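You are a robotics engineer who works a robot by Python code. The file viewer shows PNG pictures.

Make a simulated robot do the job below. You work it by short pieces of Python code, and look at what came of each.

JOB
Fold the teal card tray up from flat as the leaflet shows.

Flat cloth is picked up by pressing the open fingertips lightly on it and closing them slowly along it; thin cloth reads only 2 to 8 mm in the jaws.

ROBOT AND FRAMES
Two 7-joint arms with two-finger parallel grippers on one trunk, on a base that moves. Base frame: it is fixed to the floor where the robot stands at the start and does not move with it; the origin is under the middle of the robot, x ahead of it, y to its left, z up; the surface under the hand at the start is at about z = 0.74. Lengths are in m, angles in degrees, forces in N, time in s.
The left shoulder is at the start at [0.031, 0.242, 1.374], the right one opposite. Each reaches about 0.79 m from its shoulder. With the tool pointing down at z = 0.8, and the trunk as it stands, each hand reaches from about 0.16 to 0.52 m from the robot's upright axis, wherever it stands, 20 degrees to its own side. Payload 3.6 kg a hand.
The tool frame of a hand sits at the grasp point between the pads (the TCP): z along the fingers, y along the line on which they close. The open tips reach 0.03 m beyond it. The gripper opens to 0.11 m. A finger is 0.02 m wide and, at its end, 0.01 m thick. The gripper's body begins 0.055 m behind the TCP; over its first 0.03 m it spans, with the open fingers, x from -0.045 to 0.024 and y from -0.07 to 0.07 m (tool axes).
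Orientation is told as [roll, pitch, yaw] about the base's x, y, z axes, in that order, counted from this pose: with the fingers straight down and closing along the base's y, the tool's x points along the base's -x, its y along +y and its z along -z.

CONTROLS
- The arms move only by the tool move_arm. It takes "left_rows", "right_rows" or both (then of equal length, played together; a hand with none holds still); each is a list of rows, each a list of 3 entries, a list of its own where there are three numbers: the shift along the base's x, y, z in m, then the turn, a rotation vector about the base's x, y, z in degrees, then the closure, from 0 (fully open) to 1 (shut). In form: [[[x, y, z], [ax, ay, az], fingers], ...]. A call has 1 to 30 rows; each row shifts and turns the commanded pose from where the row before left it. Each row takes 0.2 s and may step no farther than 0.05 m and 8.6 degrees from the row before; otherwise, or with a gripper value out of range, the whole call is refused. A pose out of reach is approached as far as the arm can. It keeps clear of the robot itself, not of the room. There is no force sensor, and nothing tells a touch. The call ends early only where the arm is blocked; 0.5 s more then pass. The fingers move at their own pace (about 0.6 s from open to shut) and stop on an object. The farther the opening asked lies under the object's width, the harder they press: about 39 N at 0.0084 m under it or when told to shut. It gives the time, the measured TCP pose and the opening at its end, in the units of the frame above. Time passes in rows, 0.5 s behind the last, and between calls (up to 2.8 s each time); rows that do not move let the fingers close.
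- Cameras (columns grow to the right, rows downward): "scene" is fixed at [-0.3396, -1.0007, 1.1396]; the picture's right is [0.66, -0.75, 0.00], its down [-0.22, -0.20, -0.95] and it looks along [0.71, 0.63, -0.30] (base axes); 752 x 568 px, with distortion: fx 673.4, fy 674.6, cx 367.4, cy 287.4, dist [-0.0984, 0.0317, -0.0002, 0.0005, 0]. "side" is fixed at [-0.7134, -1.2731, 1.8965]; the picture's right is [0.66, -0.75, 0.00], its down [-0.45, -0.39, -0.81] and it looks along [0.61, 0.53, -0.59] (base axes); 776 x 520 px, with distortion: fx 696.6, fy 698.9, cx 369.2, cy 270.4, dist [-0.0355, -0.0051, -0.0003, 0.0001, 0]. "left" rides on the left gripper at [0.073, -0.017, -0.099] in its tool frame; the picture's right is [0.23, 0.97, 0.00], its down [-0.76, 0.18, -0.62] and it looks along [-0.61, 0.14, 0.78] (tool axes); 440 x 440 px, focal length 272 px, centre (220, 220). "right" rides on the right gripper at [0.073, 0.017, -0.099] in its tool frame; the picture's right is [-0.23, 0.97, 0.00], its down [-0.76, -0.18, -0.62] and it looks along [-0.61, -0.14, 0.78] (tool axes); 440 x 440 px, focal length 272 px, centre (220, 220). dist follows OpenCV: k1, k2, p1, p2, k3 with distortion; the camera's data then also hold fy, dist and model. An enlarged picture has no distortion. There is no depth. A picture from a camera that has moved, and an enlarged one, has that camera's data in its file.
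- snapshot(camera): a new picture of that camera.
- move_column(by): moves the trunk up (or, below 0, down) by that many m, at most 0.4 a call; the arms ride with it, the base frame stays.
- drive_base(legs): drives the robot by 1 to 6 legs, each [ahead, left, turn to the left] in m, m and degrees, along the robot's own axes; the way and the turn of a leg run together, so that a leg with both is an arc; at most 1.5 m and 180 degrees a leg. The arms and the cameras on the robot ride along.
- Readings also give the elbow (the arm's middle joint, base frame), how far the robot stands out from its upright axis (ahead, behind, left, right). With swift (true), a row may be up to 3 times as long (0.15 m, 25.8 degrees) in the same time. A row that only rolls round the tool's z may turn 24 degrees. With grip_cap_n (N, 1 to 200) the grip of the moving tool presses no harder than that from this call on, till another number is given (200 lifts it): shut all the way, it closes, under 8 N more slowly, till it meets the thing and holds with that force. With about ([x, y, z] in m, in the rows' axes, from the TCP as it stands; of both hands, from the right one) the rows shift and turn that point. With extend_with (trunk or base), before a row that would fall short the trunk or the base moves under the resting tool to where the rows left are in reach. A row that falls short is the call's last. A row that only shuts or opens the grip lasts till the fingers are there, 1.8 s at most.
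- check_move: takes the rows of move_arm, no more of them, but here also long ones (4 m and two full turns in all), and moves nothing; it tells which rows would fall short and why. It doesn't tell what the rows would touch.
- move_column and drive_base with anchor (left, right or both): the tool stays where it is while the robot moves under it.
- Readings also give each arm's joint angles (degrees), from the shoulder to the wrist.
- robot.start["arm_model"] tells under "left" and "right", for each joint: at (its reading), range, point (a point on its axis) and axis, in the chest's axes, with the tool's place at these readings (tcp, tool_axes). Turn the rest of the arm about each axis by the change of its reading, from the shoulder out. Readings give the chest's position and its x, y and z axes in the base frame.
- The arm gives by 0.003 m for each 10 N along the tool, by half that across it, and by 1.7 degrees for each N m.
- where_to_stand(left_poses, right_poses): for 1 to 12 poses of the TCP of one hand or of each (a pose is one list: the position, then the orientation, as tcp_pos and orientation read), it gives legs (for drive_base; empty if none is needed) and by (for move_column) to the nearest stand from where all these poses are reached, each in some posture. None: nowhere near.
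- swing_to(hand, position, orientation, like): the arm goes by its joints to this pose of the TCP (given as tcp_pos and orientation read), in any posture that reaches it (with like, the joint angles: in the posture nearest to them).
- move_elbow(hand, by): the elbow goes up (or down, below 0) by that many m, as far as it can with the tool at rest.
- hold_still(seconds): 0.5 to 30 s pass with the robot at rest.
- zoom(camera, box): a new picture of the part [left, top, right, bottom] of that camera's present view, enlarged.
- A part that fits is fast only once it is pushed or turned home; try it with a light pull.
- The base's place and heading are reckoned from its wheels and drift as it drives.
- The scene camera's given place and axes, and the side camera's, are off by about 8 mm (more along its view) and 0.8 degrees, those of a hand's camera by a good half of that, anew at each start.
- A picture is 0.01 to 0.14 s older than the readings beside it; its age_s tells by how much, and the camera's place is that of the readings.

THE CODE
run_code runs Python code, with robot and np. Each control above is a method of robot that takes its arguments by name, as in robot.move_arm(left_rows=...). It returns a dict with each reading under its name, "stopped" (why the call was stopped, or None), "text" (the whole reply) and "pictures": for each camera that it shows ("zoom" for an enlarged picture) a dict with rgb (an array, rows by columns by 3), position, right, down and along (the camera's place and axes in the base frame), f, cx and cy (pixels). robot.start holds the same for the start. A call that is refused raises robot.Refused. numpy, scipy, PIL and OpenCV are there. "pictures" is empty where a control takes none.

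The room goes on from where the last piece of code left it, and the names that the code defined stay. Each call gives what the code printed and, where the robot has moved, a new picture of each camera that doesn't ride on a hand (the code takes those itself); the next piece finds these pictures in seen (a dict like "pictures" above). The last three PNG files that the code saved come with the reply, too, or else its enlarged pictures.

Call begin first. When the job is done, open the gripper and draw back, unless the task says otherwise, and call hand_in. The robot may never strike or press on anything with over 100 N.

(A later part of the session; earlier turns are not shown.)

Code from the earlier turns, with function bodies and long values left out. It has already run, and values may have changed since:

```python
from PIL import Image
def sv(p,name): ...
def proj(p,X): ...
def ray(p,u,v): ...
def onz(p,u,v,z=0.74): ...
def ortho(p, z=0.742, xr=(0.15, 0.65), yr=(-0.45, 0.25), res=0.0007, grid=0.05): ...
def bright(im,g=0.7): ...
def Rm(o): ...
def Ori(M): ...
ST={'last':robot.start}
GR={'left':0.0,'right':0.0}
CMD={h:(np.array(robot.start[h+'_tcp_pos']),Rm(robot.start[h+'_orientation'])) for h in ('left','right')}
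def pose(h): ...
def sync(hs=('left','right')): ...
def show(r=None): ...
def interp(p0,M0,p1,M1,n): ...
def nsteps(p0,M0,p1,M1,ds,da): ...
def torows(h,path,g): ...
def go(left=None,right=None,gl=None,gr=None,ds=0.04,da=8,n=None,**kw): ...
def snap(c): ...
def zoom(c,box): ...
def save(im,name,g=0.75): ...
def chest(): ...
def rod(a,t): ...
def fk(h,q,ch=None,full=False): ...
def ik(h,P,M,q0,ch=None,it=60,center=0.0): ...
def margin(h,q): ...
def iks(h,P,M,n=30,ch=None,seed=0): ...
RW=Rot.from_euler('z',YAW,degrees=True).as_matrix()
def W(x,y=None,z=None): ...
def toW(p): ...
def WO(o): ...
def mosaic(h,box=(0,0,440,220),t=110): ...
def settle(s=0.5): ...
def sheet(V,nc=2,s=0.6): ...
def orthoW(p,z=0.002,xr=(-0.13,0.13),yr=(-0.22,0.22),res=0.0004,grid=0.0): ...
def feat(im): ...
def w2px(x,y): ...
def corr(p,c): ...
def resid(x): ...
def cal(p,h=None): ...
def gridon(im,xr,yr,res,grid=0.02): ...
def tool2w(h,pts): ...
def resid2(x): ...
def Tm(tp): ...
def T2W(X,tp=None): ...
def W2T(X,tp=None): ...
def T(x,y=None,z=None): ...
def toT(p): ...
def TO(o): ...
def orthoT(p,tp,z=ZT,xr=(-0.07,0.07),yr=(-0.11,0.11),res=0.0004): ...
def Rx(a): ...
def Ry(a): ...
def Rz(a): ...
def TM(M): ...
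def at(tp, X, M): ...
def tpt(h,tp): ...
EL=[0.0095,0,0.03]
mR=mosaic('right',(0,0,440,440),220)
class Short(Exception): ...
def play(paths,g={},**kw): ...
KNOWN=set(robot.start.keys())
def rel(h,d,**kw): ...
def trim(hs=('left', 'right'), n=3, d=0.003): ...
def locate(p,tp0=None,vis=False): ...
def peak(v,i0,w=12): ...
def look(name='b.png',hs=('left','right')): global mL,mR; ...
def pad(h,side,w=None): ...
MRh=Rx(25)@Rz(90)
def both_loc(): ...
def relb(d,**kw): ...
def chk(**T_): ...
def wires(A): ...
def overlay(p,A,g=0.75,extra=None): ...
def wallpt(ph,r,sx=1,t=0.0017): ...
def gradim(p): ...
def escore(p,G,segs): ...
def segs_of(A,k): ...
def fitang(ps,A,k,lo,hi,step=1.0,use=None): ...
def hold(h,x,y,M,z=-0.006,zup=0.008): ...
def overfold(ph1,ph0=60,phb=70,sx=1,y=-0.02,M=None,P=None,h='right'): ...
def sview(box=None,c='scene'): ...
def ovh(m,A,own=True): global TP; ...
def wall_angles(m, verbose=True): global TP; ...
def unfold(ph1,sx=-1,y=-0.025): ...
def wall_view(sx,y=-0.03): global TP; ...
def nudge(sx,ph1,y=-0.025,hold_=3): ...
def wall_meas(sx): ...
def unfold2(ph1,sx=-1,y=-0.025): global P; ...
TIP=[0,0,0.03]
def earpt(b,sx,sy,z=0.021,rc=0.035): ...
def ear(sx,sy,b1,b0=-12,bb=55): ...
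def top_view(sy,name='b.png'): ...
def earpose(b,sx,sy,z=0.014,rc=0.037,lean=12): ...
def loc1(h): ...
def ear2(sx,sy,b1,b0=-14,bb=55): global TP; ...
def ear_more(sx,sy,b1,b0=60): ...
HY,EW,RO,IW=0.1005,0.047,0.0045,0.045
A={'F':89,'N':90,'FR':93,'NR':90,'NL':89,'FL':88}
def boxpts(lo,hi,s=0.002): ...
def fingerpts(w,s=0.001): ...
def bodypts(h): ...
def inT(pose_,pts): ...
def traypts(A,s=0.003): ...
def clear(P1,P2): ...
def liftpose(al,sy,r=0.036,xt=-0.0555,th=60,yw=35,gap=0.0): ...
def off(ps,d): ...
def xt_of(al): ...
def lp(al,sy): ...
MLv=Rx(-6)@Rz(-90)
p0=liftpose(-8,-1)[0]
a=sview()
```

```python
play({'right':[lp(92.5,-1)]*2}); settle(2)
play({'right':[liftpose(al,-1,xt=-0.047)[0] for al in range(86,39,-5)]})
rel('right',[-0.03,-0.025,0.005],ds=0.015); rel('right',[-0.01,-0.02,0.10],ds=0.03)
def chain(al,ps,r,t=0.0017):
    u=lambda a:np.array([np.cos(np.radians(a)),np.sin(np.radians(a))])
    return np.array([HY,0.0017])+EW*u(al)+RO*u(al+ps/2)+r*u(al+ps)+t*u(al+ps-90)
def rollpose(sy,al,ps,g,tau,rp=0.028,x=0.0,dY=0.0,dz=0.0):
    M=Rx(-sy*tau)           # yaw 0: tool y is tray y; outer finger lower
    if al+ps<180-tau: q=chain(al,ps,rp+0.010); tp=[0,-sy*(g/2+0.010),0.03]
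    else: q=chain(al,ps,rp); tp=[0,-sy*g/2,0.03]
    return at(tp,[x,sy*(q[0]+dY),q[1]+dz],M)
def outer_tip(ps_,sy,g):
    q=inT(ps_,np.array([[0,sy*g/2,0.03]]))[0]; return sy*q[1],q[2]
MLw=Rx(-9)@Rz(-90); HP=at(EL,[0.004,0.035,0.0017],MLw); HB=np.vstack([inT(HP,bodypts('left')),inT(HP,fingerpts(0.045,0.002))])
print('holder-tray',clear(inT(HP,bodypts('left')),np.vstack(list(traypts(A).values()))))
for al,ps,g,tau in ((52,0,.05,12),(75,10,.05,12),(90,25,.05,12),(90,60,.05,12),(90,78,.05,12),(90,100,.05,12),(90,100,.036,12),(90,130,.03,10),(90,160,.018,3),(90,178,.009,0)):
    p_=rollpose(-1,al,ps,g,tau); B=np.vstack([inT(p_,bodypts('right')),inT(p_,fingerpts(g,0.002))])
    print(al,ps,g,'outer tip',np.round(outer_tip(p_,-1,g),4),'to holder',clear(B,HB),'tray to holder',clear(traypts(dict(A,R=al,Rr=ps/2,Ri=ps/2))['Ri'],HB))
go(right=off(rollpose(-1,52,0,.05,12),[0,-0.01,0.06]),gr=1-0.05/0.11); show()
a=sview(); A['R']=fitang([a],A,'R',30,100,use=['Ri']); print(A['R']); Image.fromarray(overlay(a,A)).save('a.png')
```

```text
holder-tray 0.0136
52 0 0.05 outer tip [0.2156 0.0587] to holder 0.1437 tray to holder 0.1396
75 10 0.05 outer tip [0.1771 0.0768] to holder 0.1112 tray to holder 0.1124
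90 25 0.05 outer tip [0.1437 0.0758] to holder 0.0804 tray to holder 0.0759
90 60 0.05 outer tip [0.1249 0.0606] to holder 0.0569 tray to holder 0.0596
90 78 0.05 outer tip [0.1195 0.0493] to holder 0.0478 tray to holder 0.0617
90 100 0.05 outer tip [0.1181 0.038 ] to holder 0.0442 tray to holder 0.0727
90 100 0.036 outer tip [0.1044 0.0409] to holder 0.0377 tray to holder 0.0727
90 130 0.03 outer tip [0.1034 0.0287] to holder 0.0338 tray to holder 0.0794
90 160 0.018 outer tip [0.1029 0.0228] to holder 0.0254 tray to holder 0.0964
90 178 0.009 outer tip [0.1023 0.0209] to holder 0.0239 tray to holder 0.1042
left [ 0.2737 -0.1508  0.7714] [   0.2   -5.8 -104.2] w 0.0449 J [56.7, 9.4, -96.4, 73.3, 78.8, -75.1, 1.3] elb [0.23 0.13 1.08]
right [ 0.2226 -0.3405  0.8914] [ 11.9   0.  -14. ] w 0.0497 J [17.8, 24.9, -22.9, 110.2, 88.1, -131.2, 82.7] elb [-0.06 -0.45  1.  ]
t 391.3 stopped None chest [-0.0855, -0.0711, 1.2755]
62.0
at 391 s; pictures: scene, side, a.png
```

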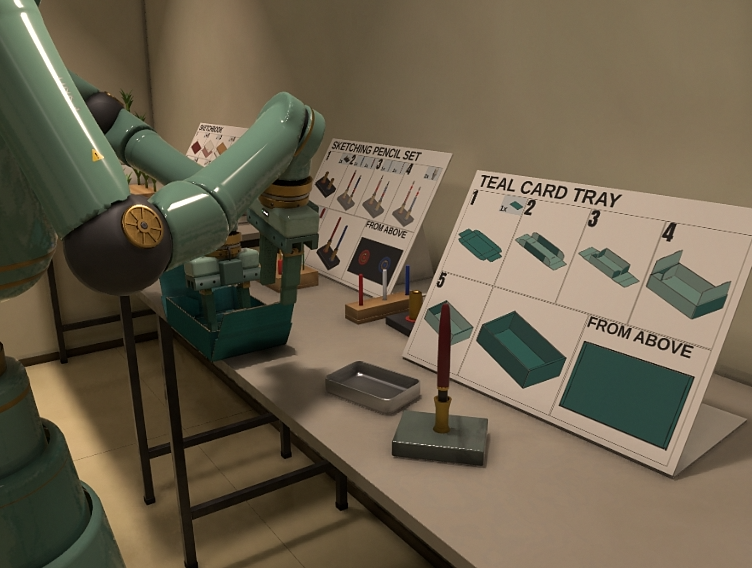

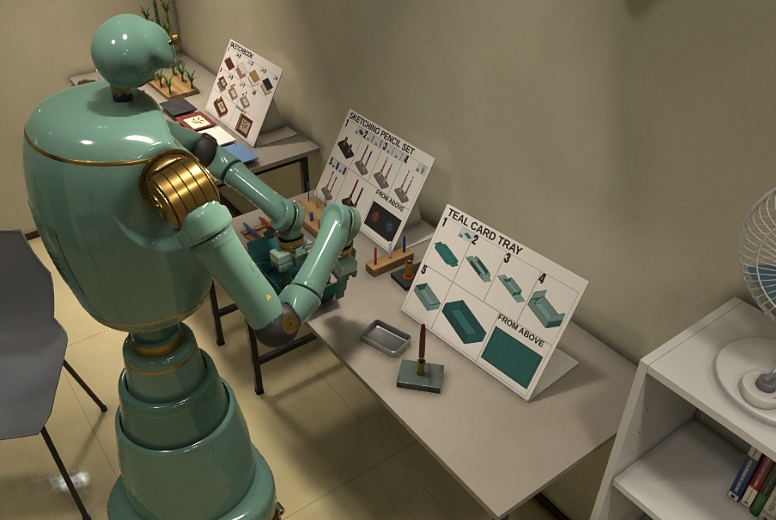

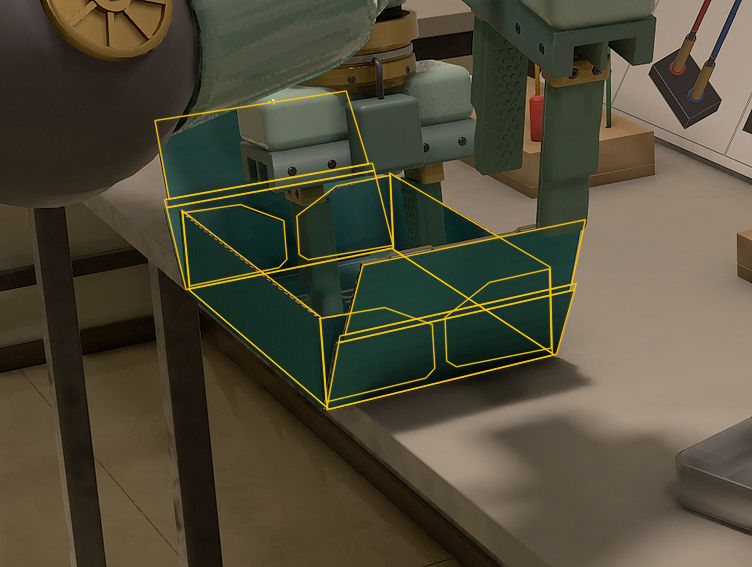

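```python
r=robot.move_elbow(hand='right',by=0.12); ST['last']=r; print(np.round((pose('right')[0]-CMD['right'][0])*1000,1))
rel('left',[0,0,0.016],ds=0.008); go(left=at(EL,[0.004,0.033,0.009],MLw),ds=0.02); hold('left',0.004,0.033,MLw,z=-0.005)
go(right=rollpose(-1,50,0,.05,12),ds=0.02); show(); look()
a=sview(); Image.fromarray(overlay(a,A)).save('a.png')
```

```text
[ 1.1 -0.6 -1.7]
left [ 0.2825 -0.1133  0.7732] [-1.000e-01 -9.000e+00 -1.042e+02] w 0.0449 J [55.9, 17.7, -94.9, 79.5, 78.1, -71.2, -2.9] elb [0.24 0.17 1.08]
right [ 0.2252 -0.3322  0.8303] [ 12.   -0.1 -13.9] w 0.0497 J [43.9, 44.5, -71.8, 101.3, 82.2, -81.0, 77.1] elb [-0.01 -0.54  1.09]
t 397.1 stopped None chest [-0.0853, -0.0694, 1.2752]
loc left (array([-0.0664,  0.014 , -1.6196]), 10, 0.1)
loc right (array([-0.0691,  0.0153, -1.6998]), 3, 0.07)
at 397 s; pictures: scene, side, b.png, a.png
```

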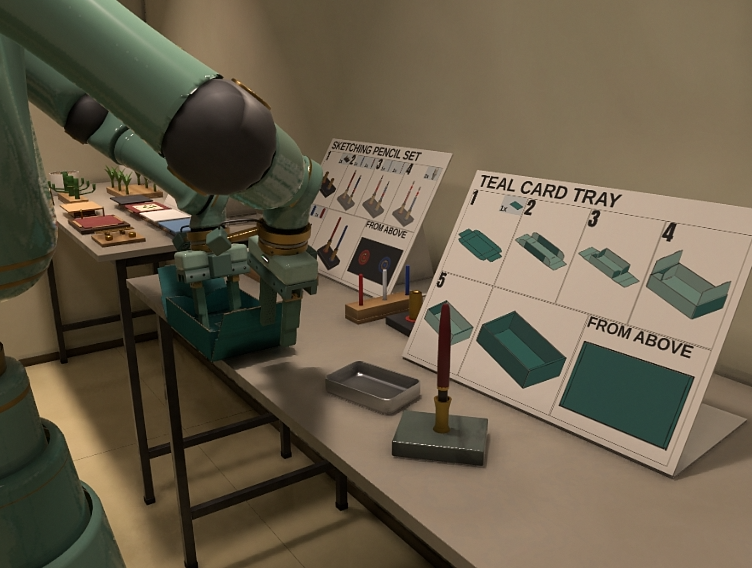

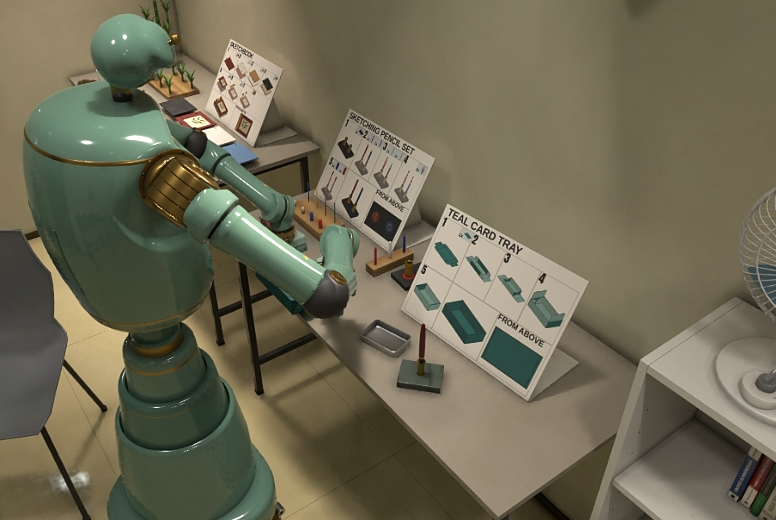

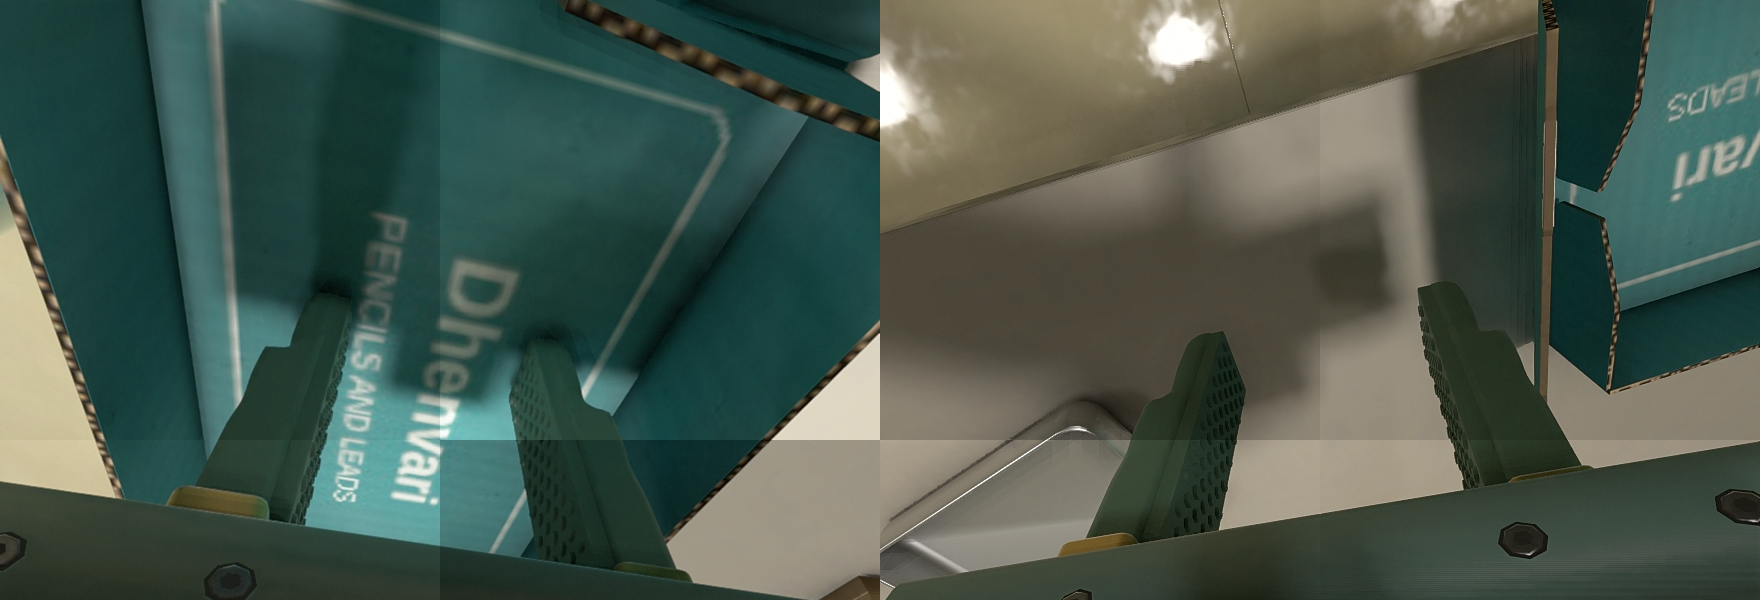

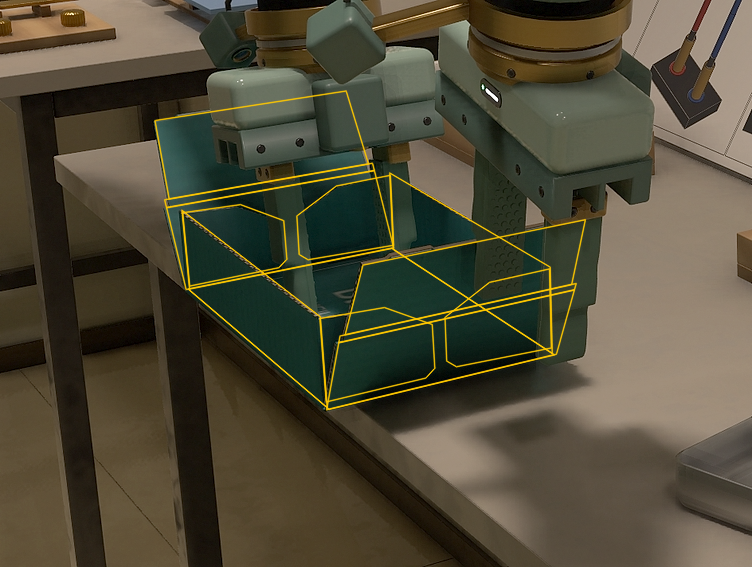

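```python
TP=np.array([-0.0675,0.0143,-1.55])
RB=[190,270,320,368]
def fit_roll(ps_,k,al=(70,96),psr=(0,185)):
    Gs=[gradim(p) for p in ps_]; best=(-1,)
    for a in np.arange(al[0],al[1],2.0):
        for s in np.arange(psr[0],psr[1],3.0):
            B=dict(A); B[k]=a; B[k+'r']=s/2; B[k+'i']=s/2
            sg=segs_of(B,k+'i')+segs_of(B,k); sc=sum(escore(p,G,sg) for p,G in zip(ps_,Gs))
            if sc>best[0]: best=(sc,a,s)
    return best[1:]
def setroll(k,a,s): A[k]=a; A[k+'r']=s/2; A[k+'i']=s/2
seqA=[(al,max(0,(al-62)*25/28)) for al in np.arange(53,90,2.5)]+[(90,ps) for ps in range(25,61,5)]
play({'right':[rollpose(-1,al,ps,.05,12) for al,ps in seqA]}); print(np.round((pose('right')[0]-CMD['right'][0])@RW*1000,1))
look(); setroll('R',90,60); a=sview(RB); Image.fromarray(overlay(a,A)).save('a.png'); save(a['rgb'],'c.png',0.6)
```

```text
[ 0.7 -0.7 -2.2]
loc left (array([-0.0663,  0.014 , -1.6012]), 10, 0.09)
loc right (array([-0.0689,  0.0157, -1.3495]), 4, 0.08)
at 402 s; pictures: scene, side, b.png, a.png, c.png
```

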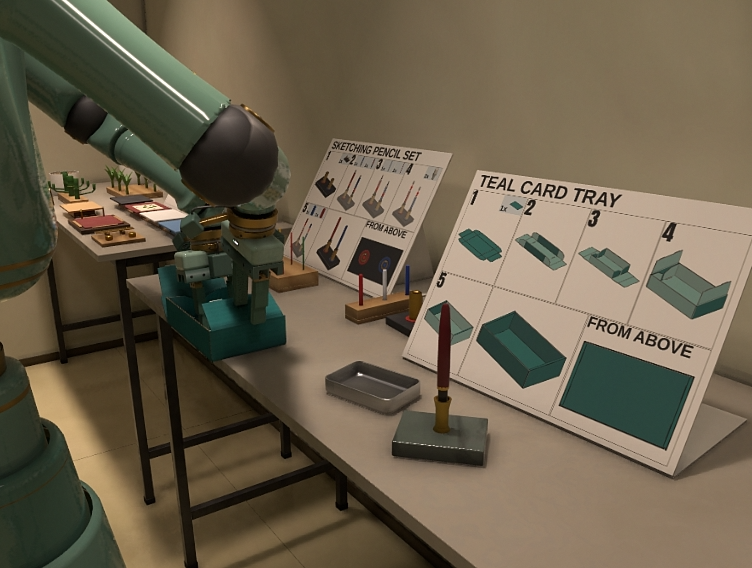

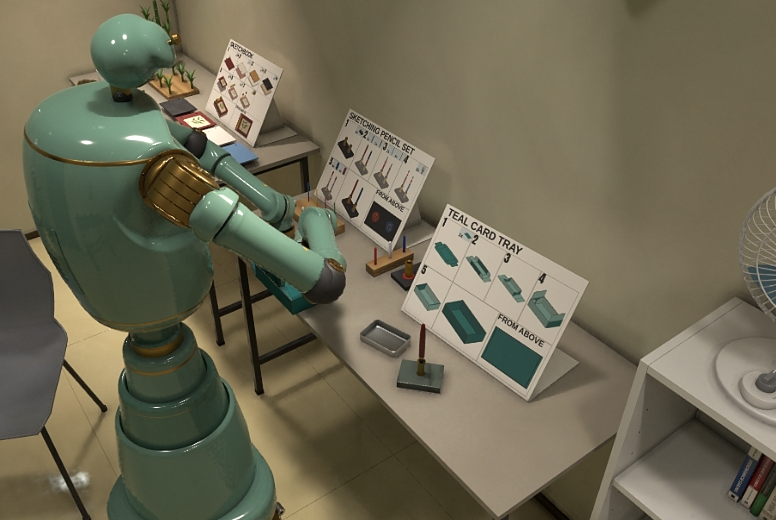

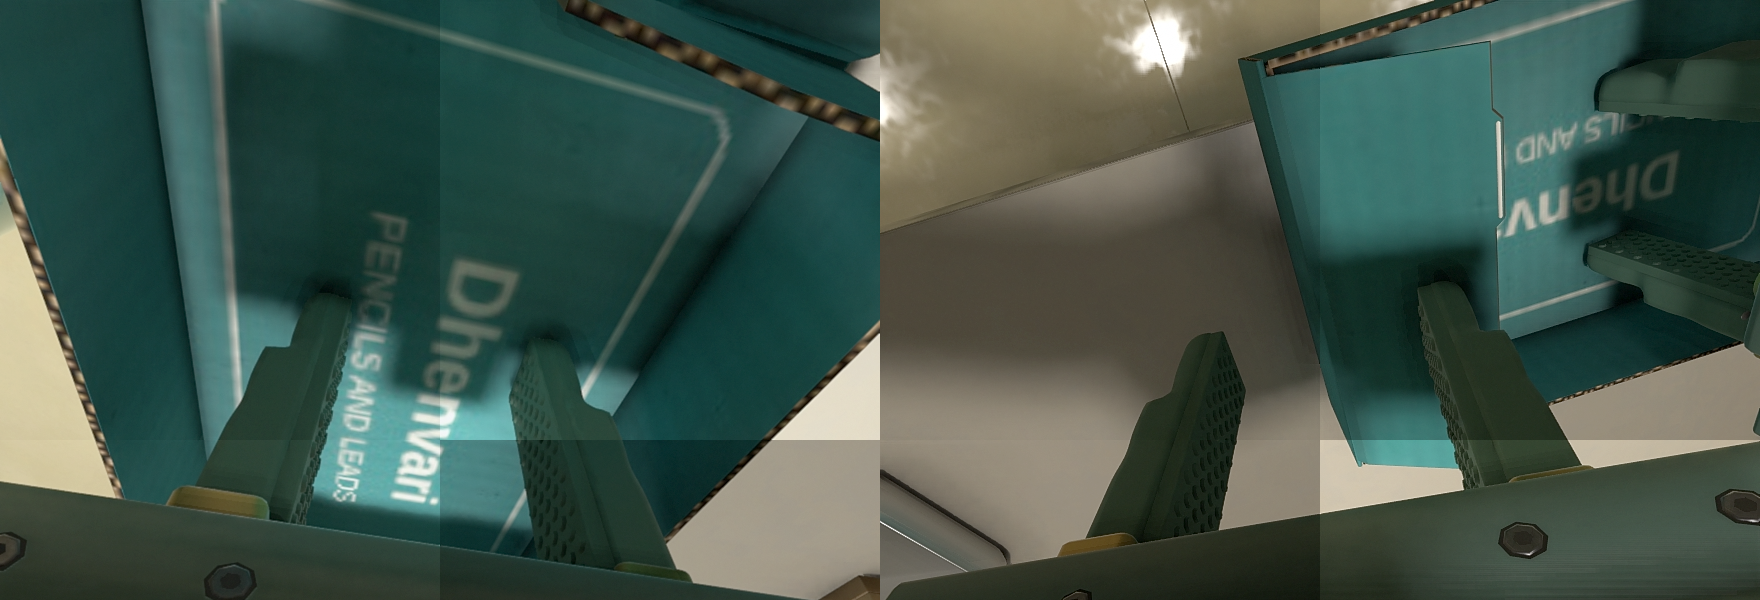

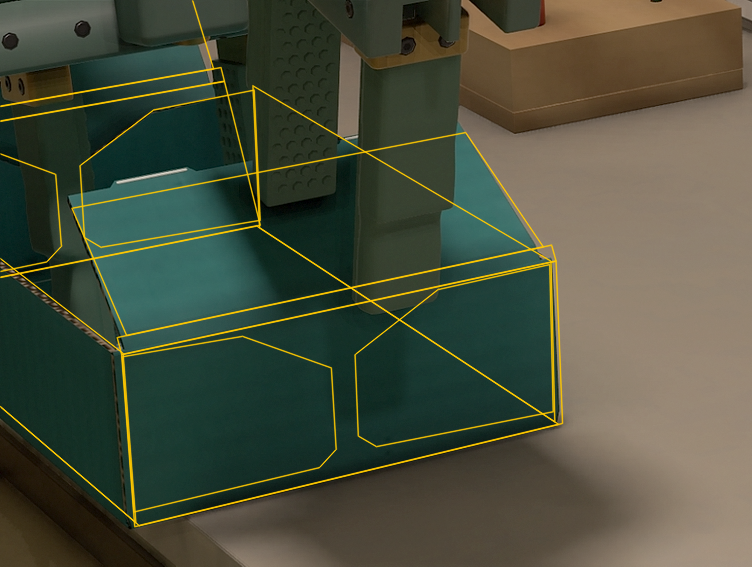

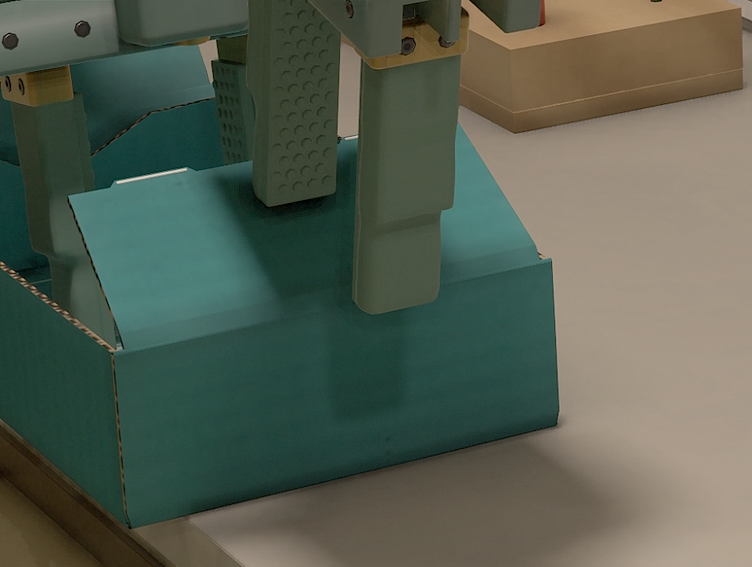

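```python
def split(ps): return min(ps,90),max(0,ps-90)
def chain(al,ps,r,t=0.0017):
    u=lambda a:np.array([np.cos(np.radians(a)),np.sin(np.radians(a))])
    return np.array([HY,0.0017])+EW*u(al)+RO*u(al+split(ps)[0])+r*u(al+ps)+t*u(al+ps-90)
def setroll(k,a,s): A[k]=a; A[k+'r'],A[k+'i']=split(s)
play({'right':[rollpose(-1,90,ps,.05,12,dz=0.001) for ps in range(62,103,5)]}); print(np.round((pose('right')[0]-CMD['right'][0])@RW*1000,1))
look(); setroll('R',90,102); a=sview(RB); Image.fromarray(overlay(a,A)).save('a.png'); save(a['rgb'],'c.png',0.6)
```

```text
[ 1.2  0.1 -0.6]
loc left (array([-0.0664,  0.0141, -1.6144]), 10, 0.1)
loc right (array([-0.0683,  0.0138, -1.3611]), 6, 0.15)
at 404 s; pictures: scene, side, b.png, a.png, c.png
```

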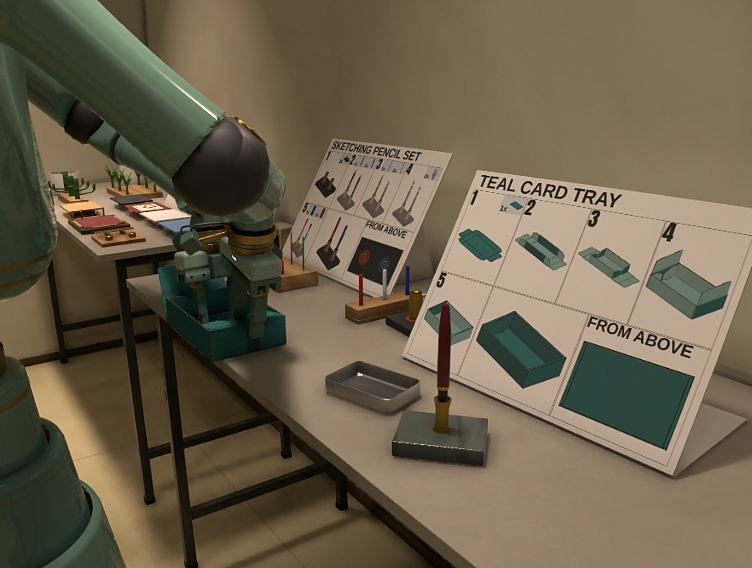

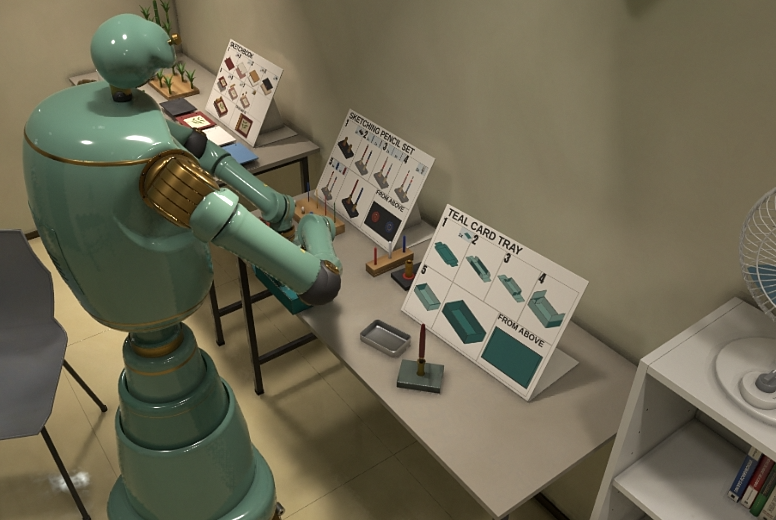

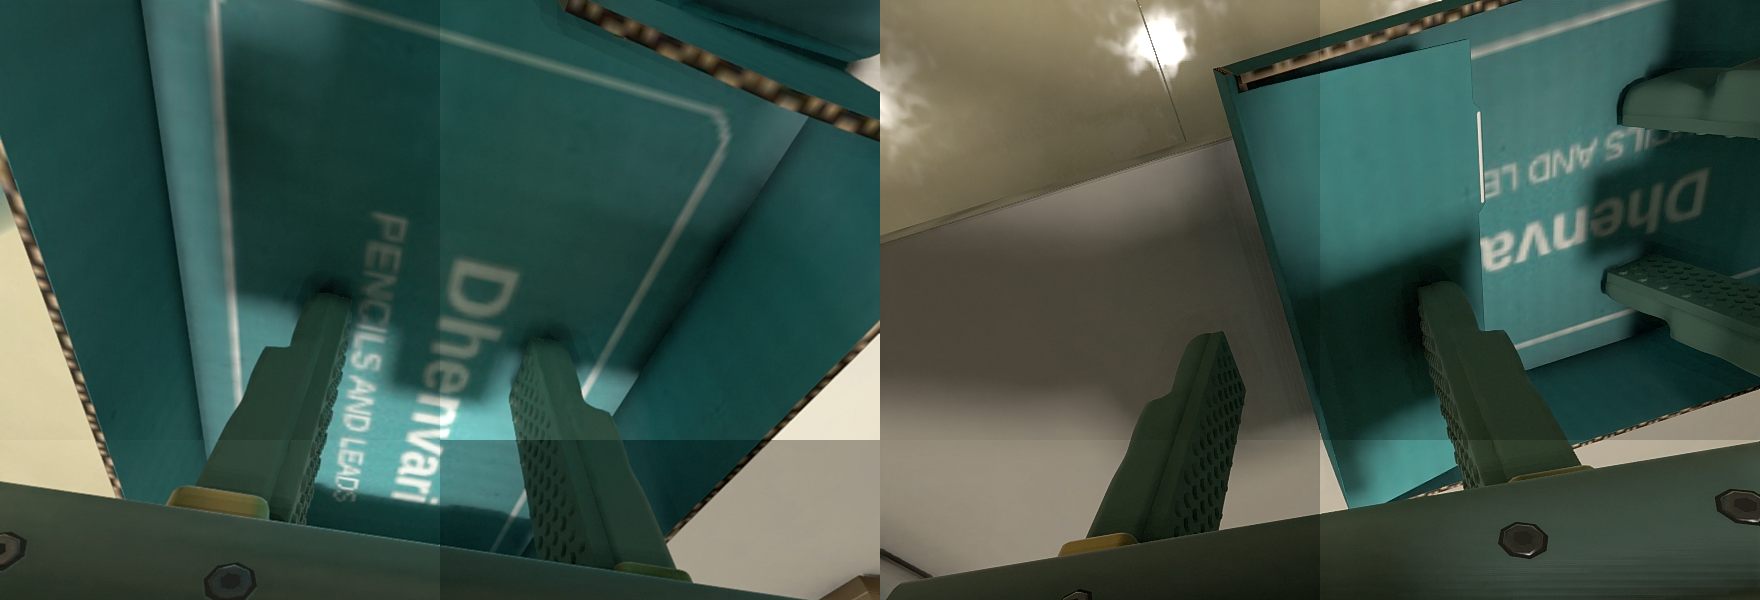

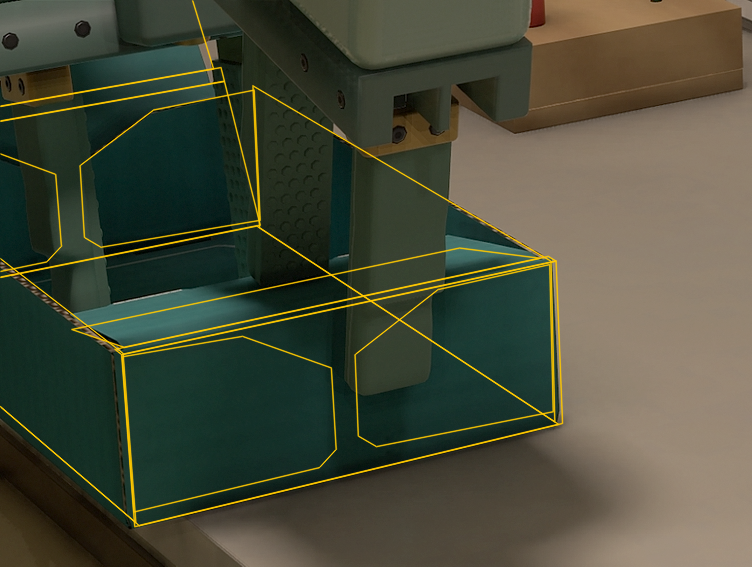

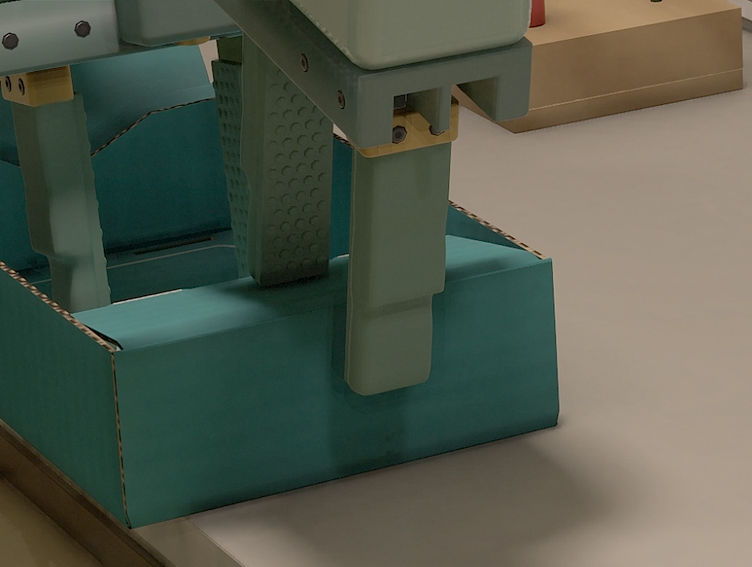

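```python
def playg(h,items,**kw):
    path=[i[0] for i in items]; g=[1-i[1]/0.11 for i in items]
    r=robot.move_arm(**{h+'_rows':torows(h,path,g)},**kw); ST['last']=r; CMD[h]=path[-1]; GR[h]=g[-1]
    odd=[k for k in r if k not in KNOWN and 'joints allow' not in k]
    for k in odd: print('NOTE',k,':',r[k])
    if r['stopped'] or any('reach' in k or 'short' in k for k in odd):
        print('STOPPED',r['stopped']); sync([h]); raise Short()
    return r
def tau_of(ps): return float(np.interp(ps,[120,160],[12,0]))
def gap_for(ps,Yo=0.1035,rp=0.028):
    return (Yo-chain(90,ps,rp)[0])/np.cos(np.radians(tau_of(ps)))
def rollitems(sy,p0,p1,g0):
    items=[]; g=g0
    for ps in np.arange(p0,p1+0.1,2.5):
        gn=gap_for(ps)
        if g-gn>=0.0032: g=gn
        items.append((rollpose(sy,90,ps,g,tau_of(ps),dz=0.001),g))
    return items
g1=gap_for(102); print(g1)
playg('right',[(rollpose(-1,90,102,g,12,dz=0.001),g) for g in np.linspace(0.05,g1,4)[1:]])
it=rollitems(-1,104,149,g1); print([round(i[1],4) for i in it])
r=playg('right',it); print(r['right_grip_width'],np.round((pose('right')[0]-CMD['right'][0])@RW*1000,1))
look(); setroll('R',90,149); a=sview(RB); save(a['rgb'],'c.png',0.6)
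Image.fromarray(overlay(cal(mR),A,0.6)[:600]).save('a.png')
```

```text
0.03602890061632675
[np.float64(0.036), np.float64(0.036), np.float64(0.036), np.float64(0.036), np.float64(0.036), np.float64(0.036), np.float64(0.036), np.float64(0.036), np.float64(0.0322), np.float64(0.0322), np.float64(0.0322), np.float64(0.0322), np.float64(0.0322), np.float64(0.0282), np.float64(0.0282), np.float64(0.0282), np.float64(0.0282), np.float64(0.0244), np.float64(0.0244)]
0.0247 [ 1.3  0.3 -1. ]
loc left (array([-0.0663,  0.0139, -1.6423]), 10, 0.08)
loc right (array([-0.0681,  0.0148, -1.4769]), 7, 0.11)
at 409 s; pictures: scene, side, b.png, c.png, a.png
```

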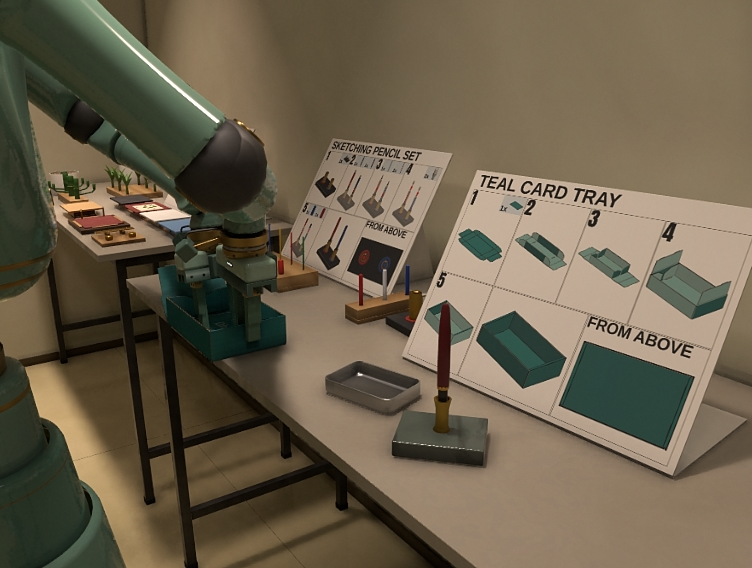

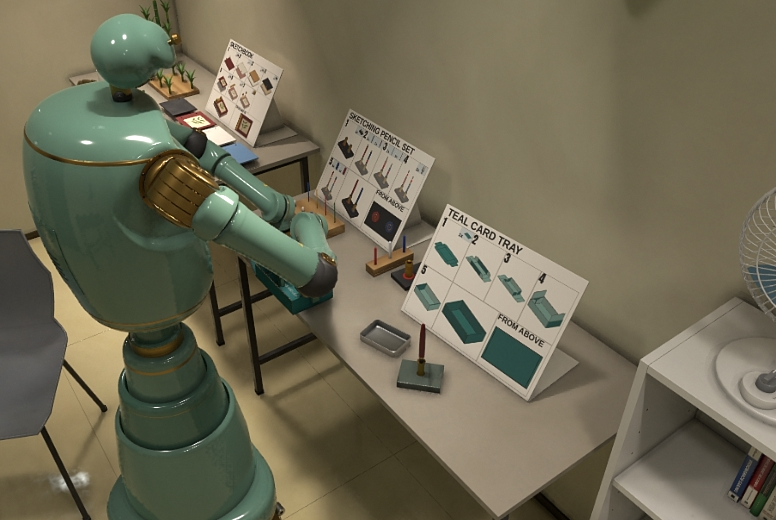

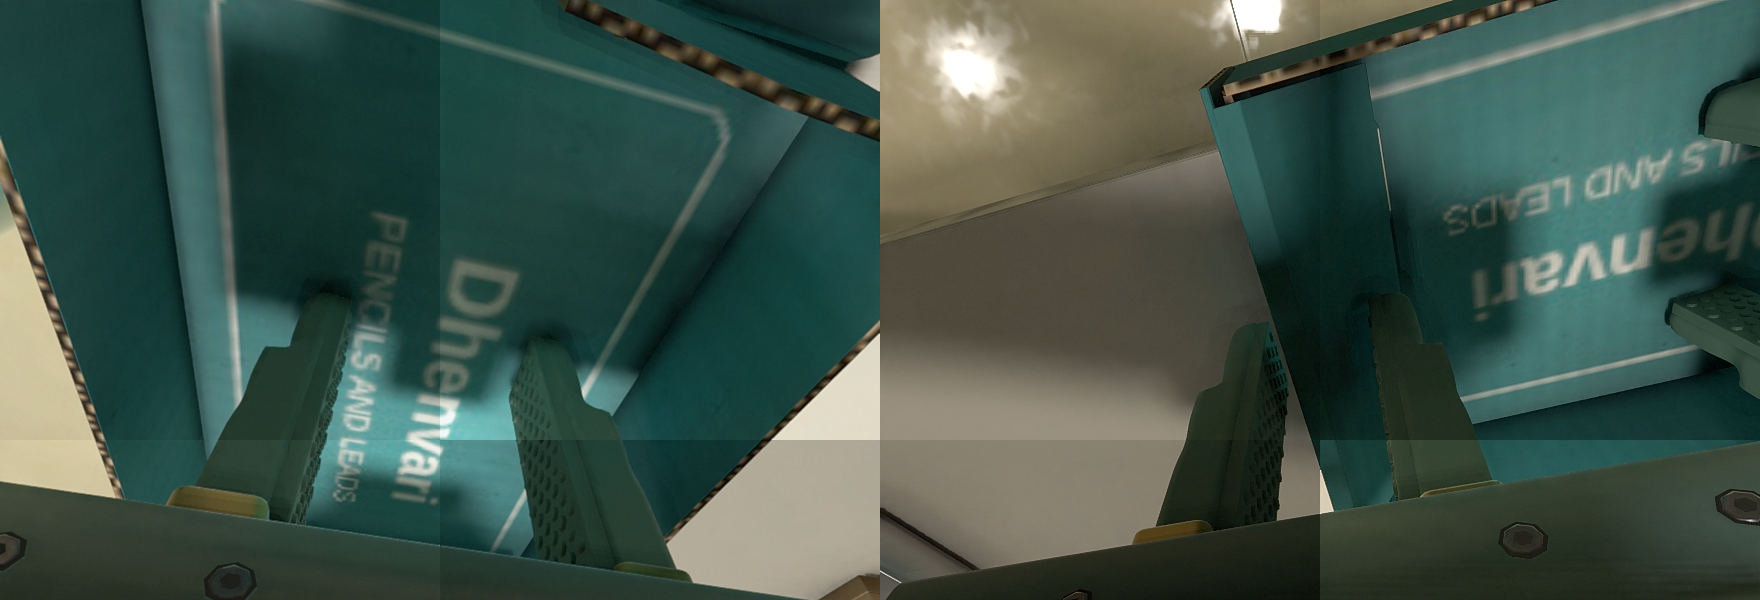

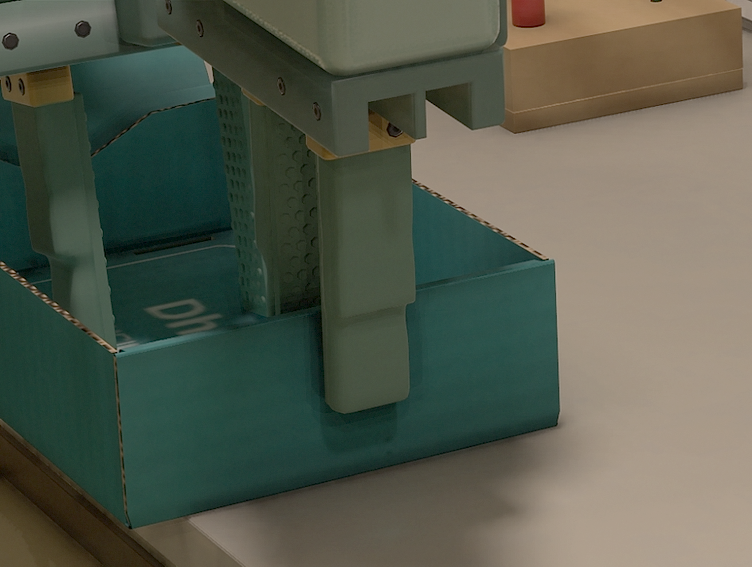

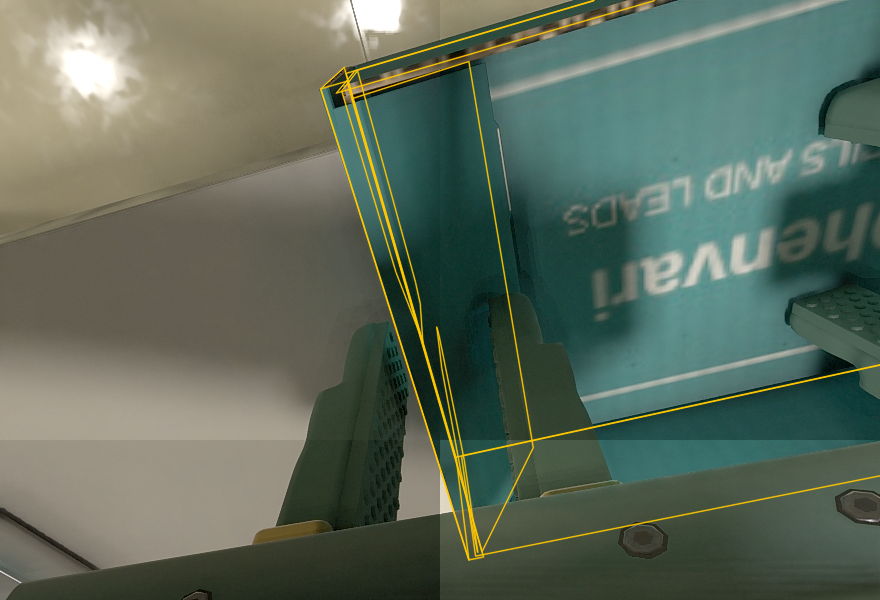

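```python
it=rollitems(-1,151.5,169,0.0244); print([round(i[1],4) for i in it])
r=playg('right',it); print(r['right_grip_width'],np.round((pose('right')[0]-CMD['right'][0])@RW*1000,1),toT(CMD['right'][0]+CMD['right'][1]@TIP))
z1=zoom('right',[150,20,290,160])
M0=np.eye(3)
r=playg('right',[(at(TIP,[0,-0.0972,0.020],M0),0.0105)]*2+[(at(TIP,[0,-0.0977,0.019],M0),0.0)]*8,grip_cap_n=14); print(r['right_grip_width'],np.round((pose('right')[0]-CMD['right'][0])@RW*1000,1))
z2=zoom('right',[150,20,290,160]); save(np.hstack([z1['rgb'],z2['rgb']]),'a.png',0.6)
look(); a=sview(RB); save(a['rgb'],'c.png',0.6)
```

```text
[0.0244, 0.0244, np.float64(0.0202), np.float64(0.0202), np.float64(0.0202), np.float64(0.0169), np.float64(0.0169), np.float64(0.0169)]
0.0176 [ 0.8  2.2 -0.1] [-3.45996682e-17 -9.74145773e-02  2.25388142e-02]
0.0143 [0.3 3.2 3.3]
loc left (array([-0.0665,  0.0129, -1.6171]), 10, 0.08)
loc right (array([-0.0687,  0.0141, -1.357 ]), 7, 0.17)
at 413 s; pictures: scene, side, a.png, b.png, c.png
```

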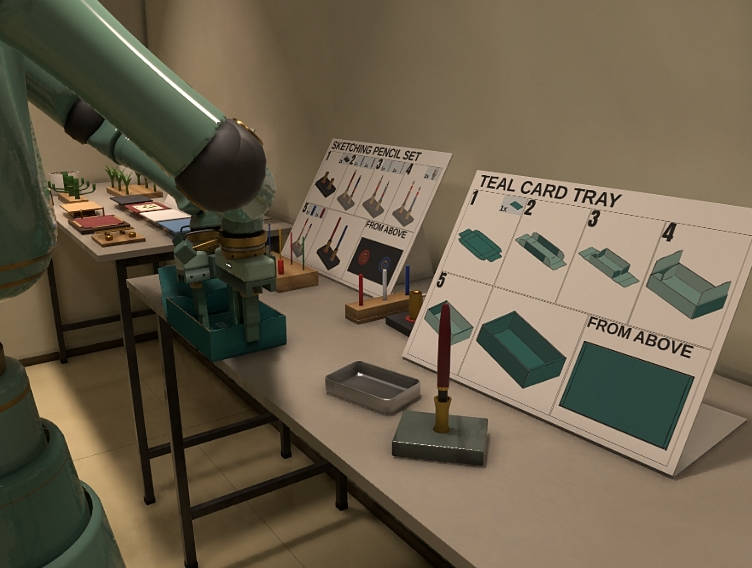

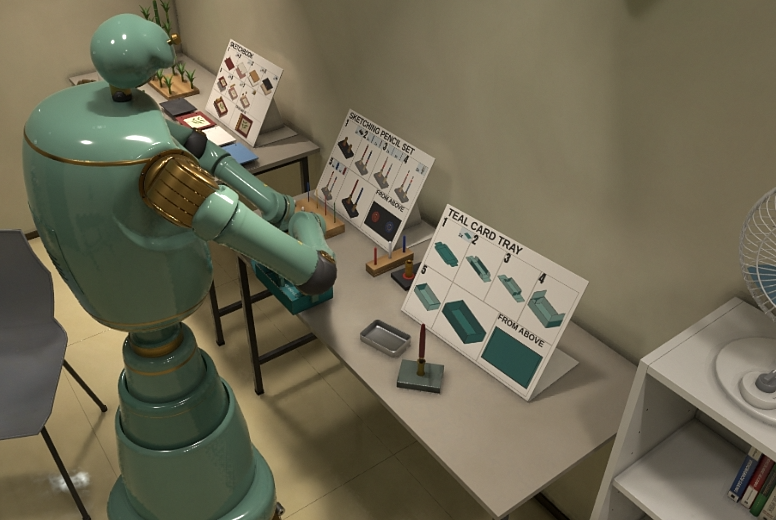

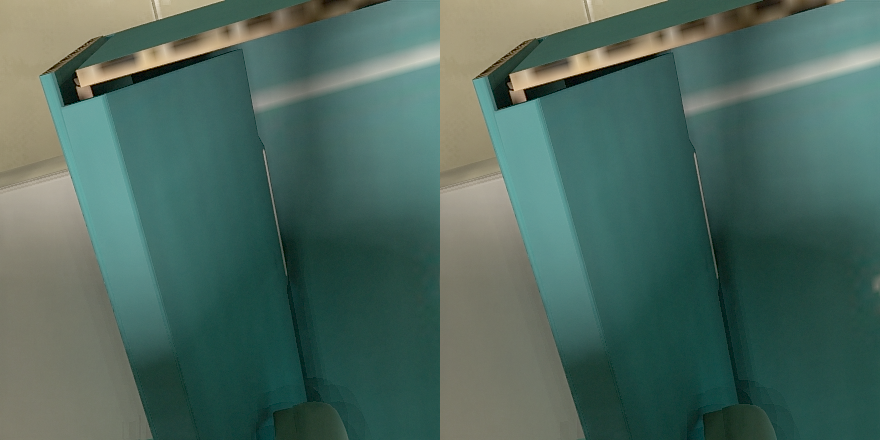

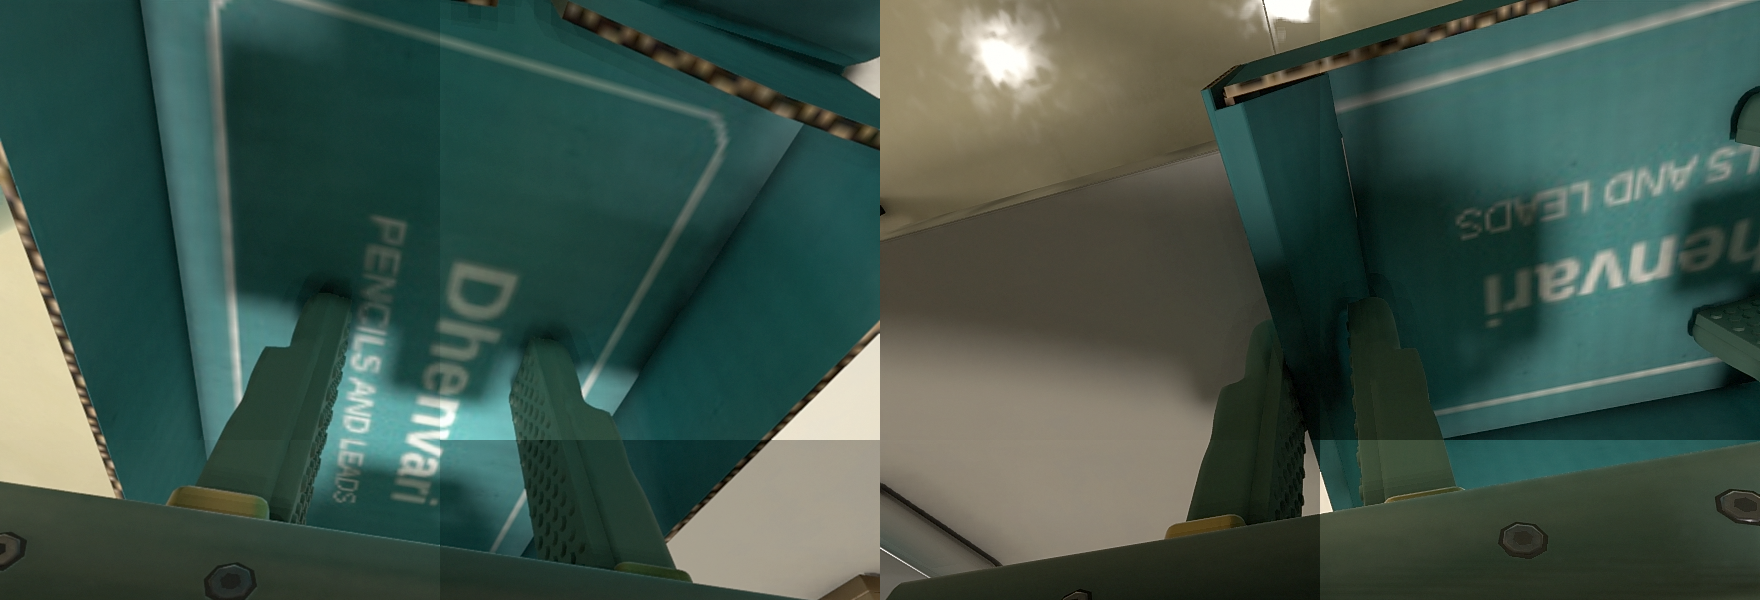

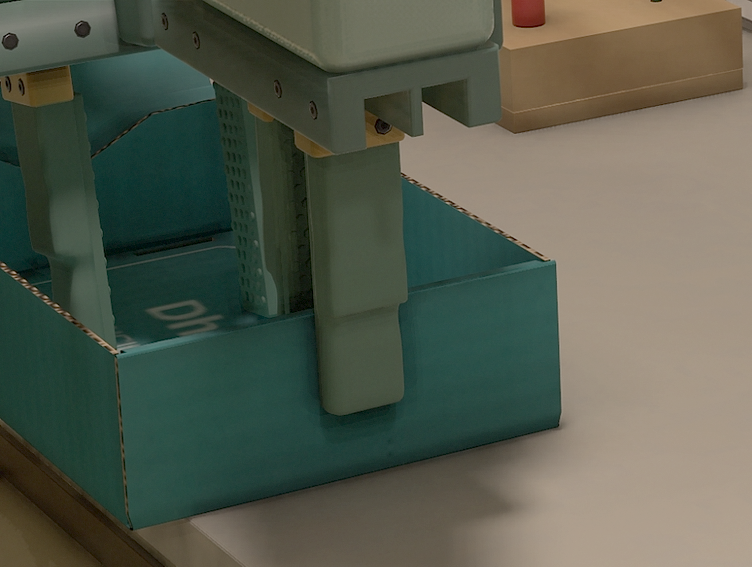

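```python
def stat(h='right'):
    r=ST['last']; print('w',r[h+'_grip_width'],'dev',np.round((pose(h)[0]-CMD[h][0])@RW*1000,1),'tip',np.round(tpt(h,TIP),4),r[h+'_orientation'])
TP=np.array([-0.0676,0.0134,-1.55])
print(toT(CMD['right'][0]+CMD['right'][1]@TIP)); stat()
r=playg('right',[(at(TIP,[0,-0.0955,z],M0),0.0) for z in (0.021,0.023,0.0245,0.0245,0.0245)]); stat()
z1=zoom('right',[150,20,290,160])
r=playg('right',[(at(TIP,[0,-0.0962,0.025],M0),0.0)]*6,grip_cap_n=24); stat()
z2=zoom('right',[150,20,290,160]); save(np.hstack([z1['rgb'],z2['rgb']]),'a.png',0.6)
look()
```

```text
[ 7.56190366e-05 -9.67976244e-02  1.90000000e-02]
w 0.0143 dev [0.3 3.2 3.3] tip [ 0.0005 -0.0933  0.0223] [0.6, -0.3, -13.8]
w 0.0132 dev [ 0.1  1.4 -1.9] tip [ 0.0003 -0.0939  0.0226] [0.4, -0.4, -14.2]
w 0.0109 dev [-0.4  1.4 -0.2] tip [-0.0002 -0.0946  0.0248] [0.5, -0.3, -14.2]
loc left (array([-0.0675,  0.0151, -1.7536]), 10, 0.22)
loc right (array([-0.0678,  0.0138, -1.7416]), 7, 0.02)
at 417 s; pictures: scene, side, a.png, b.png
```

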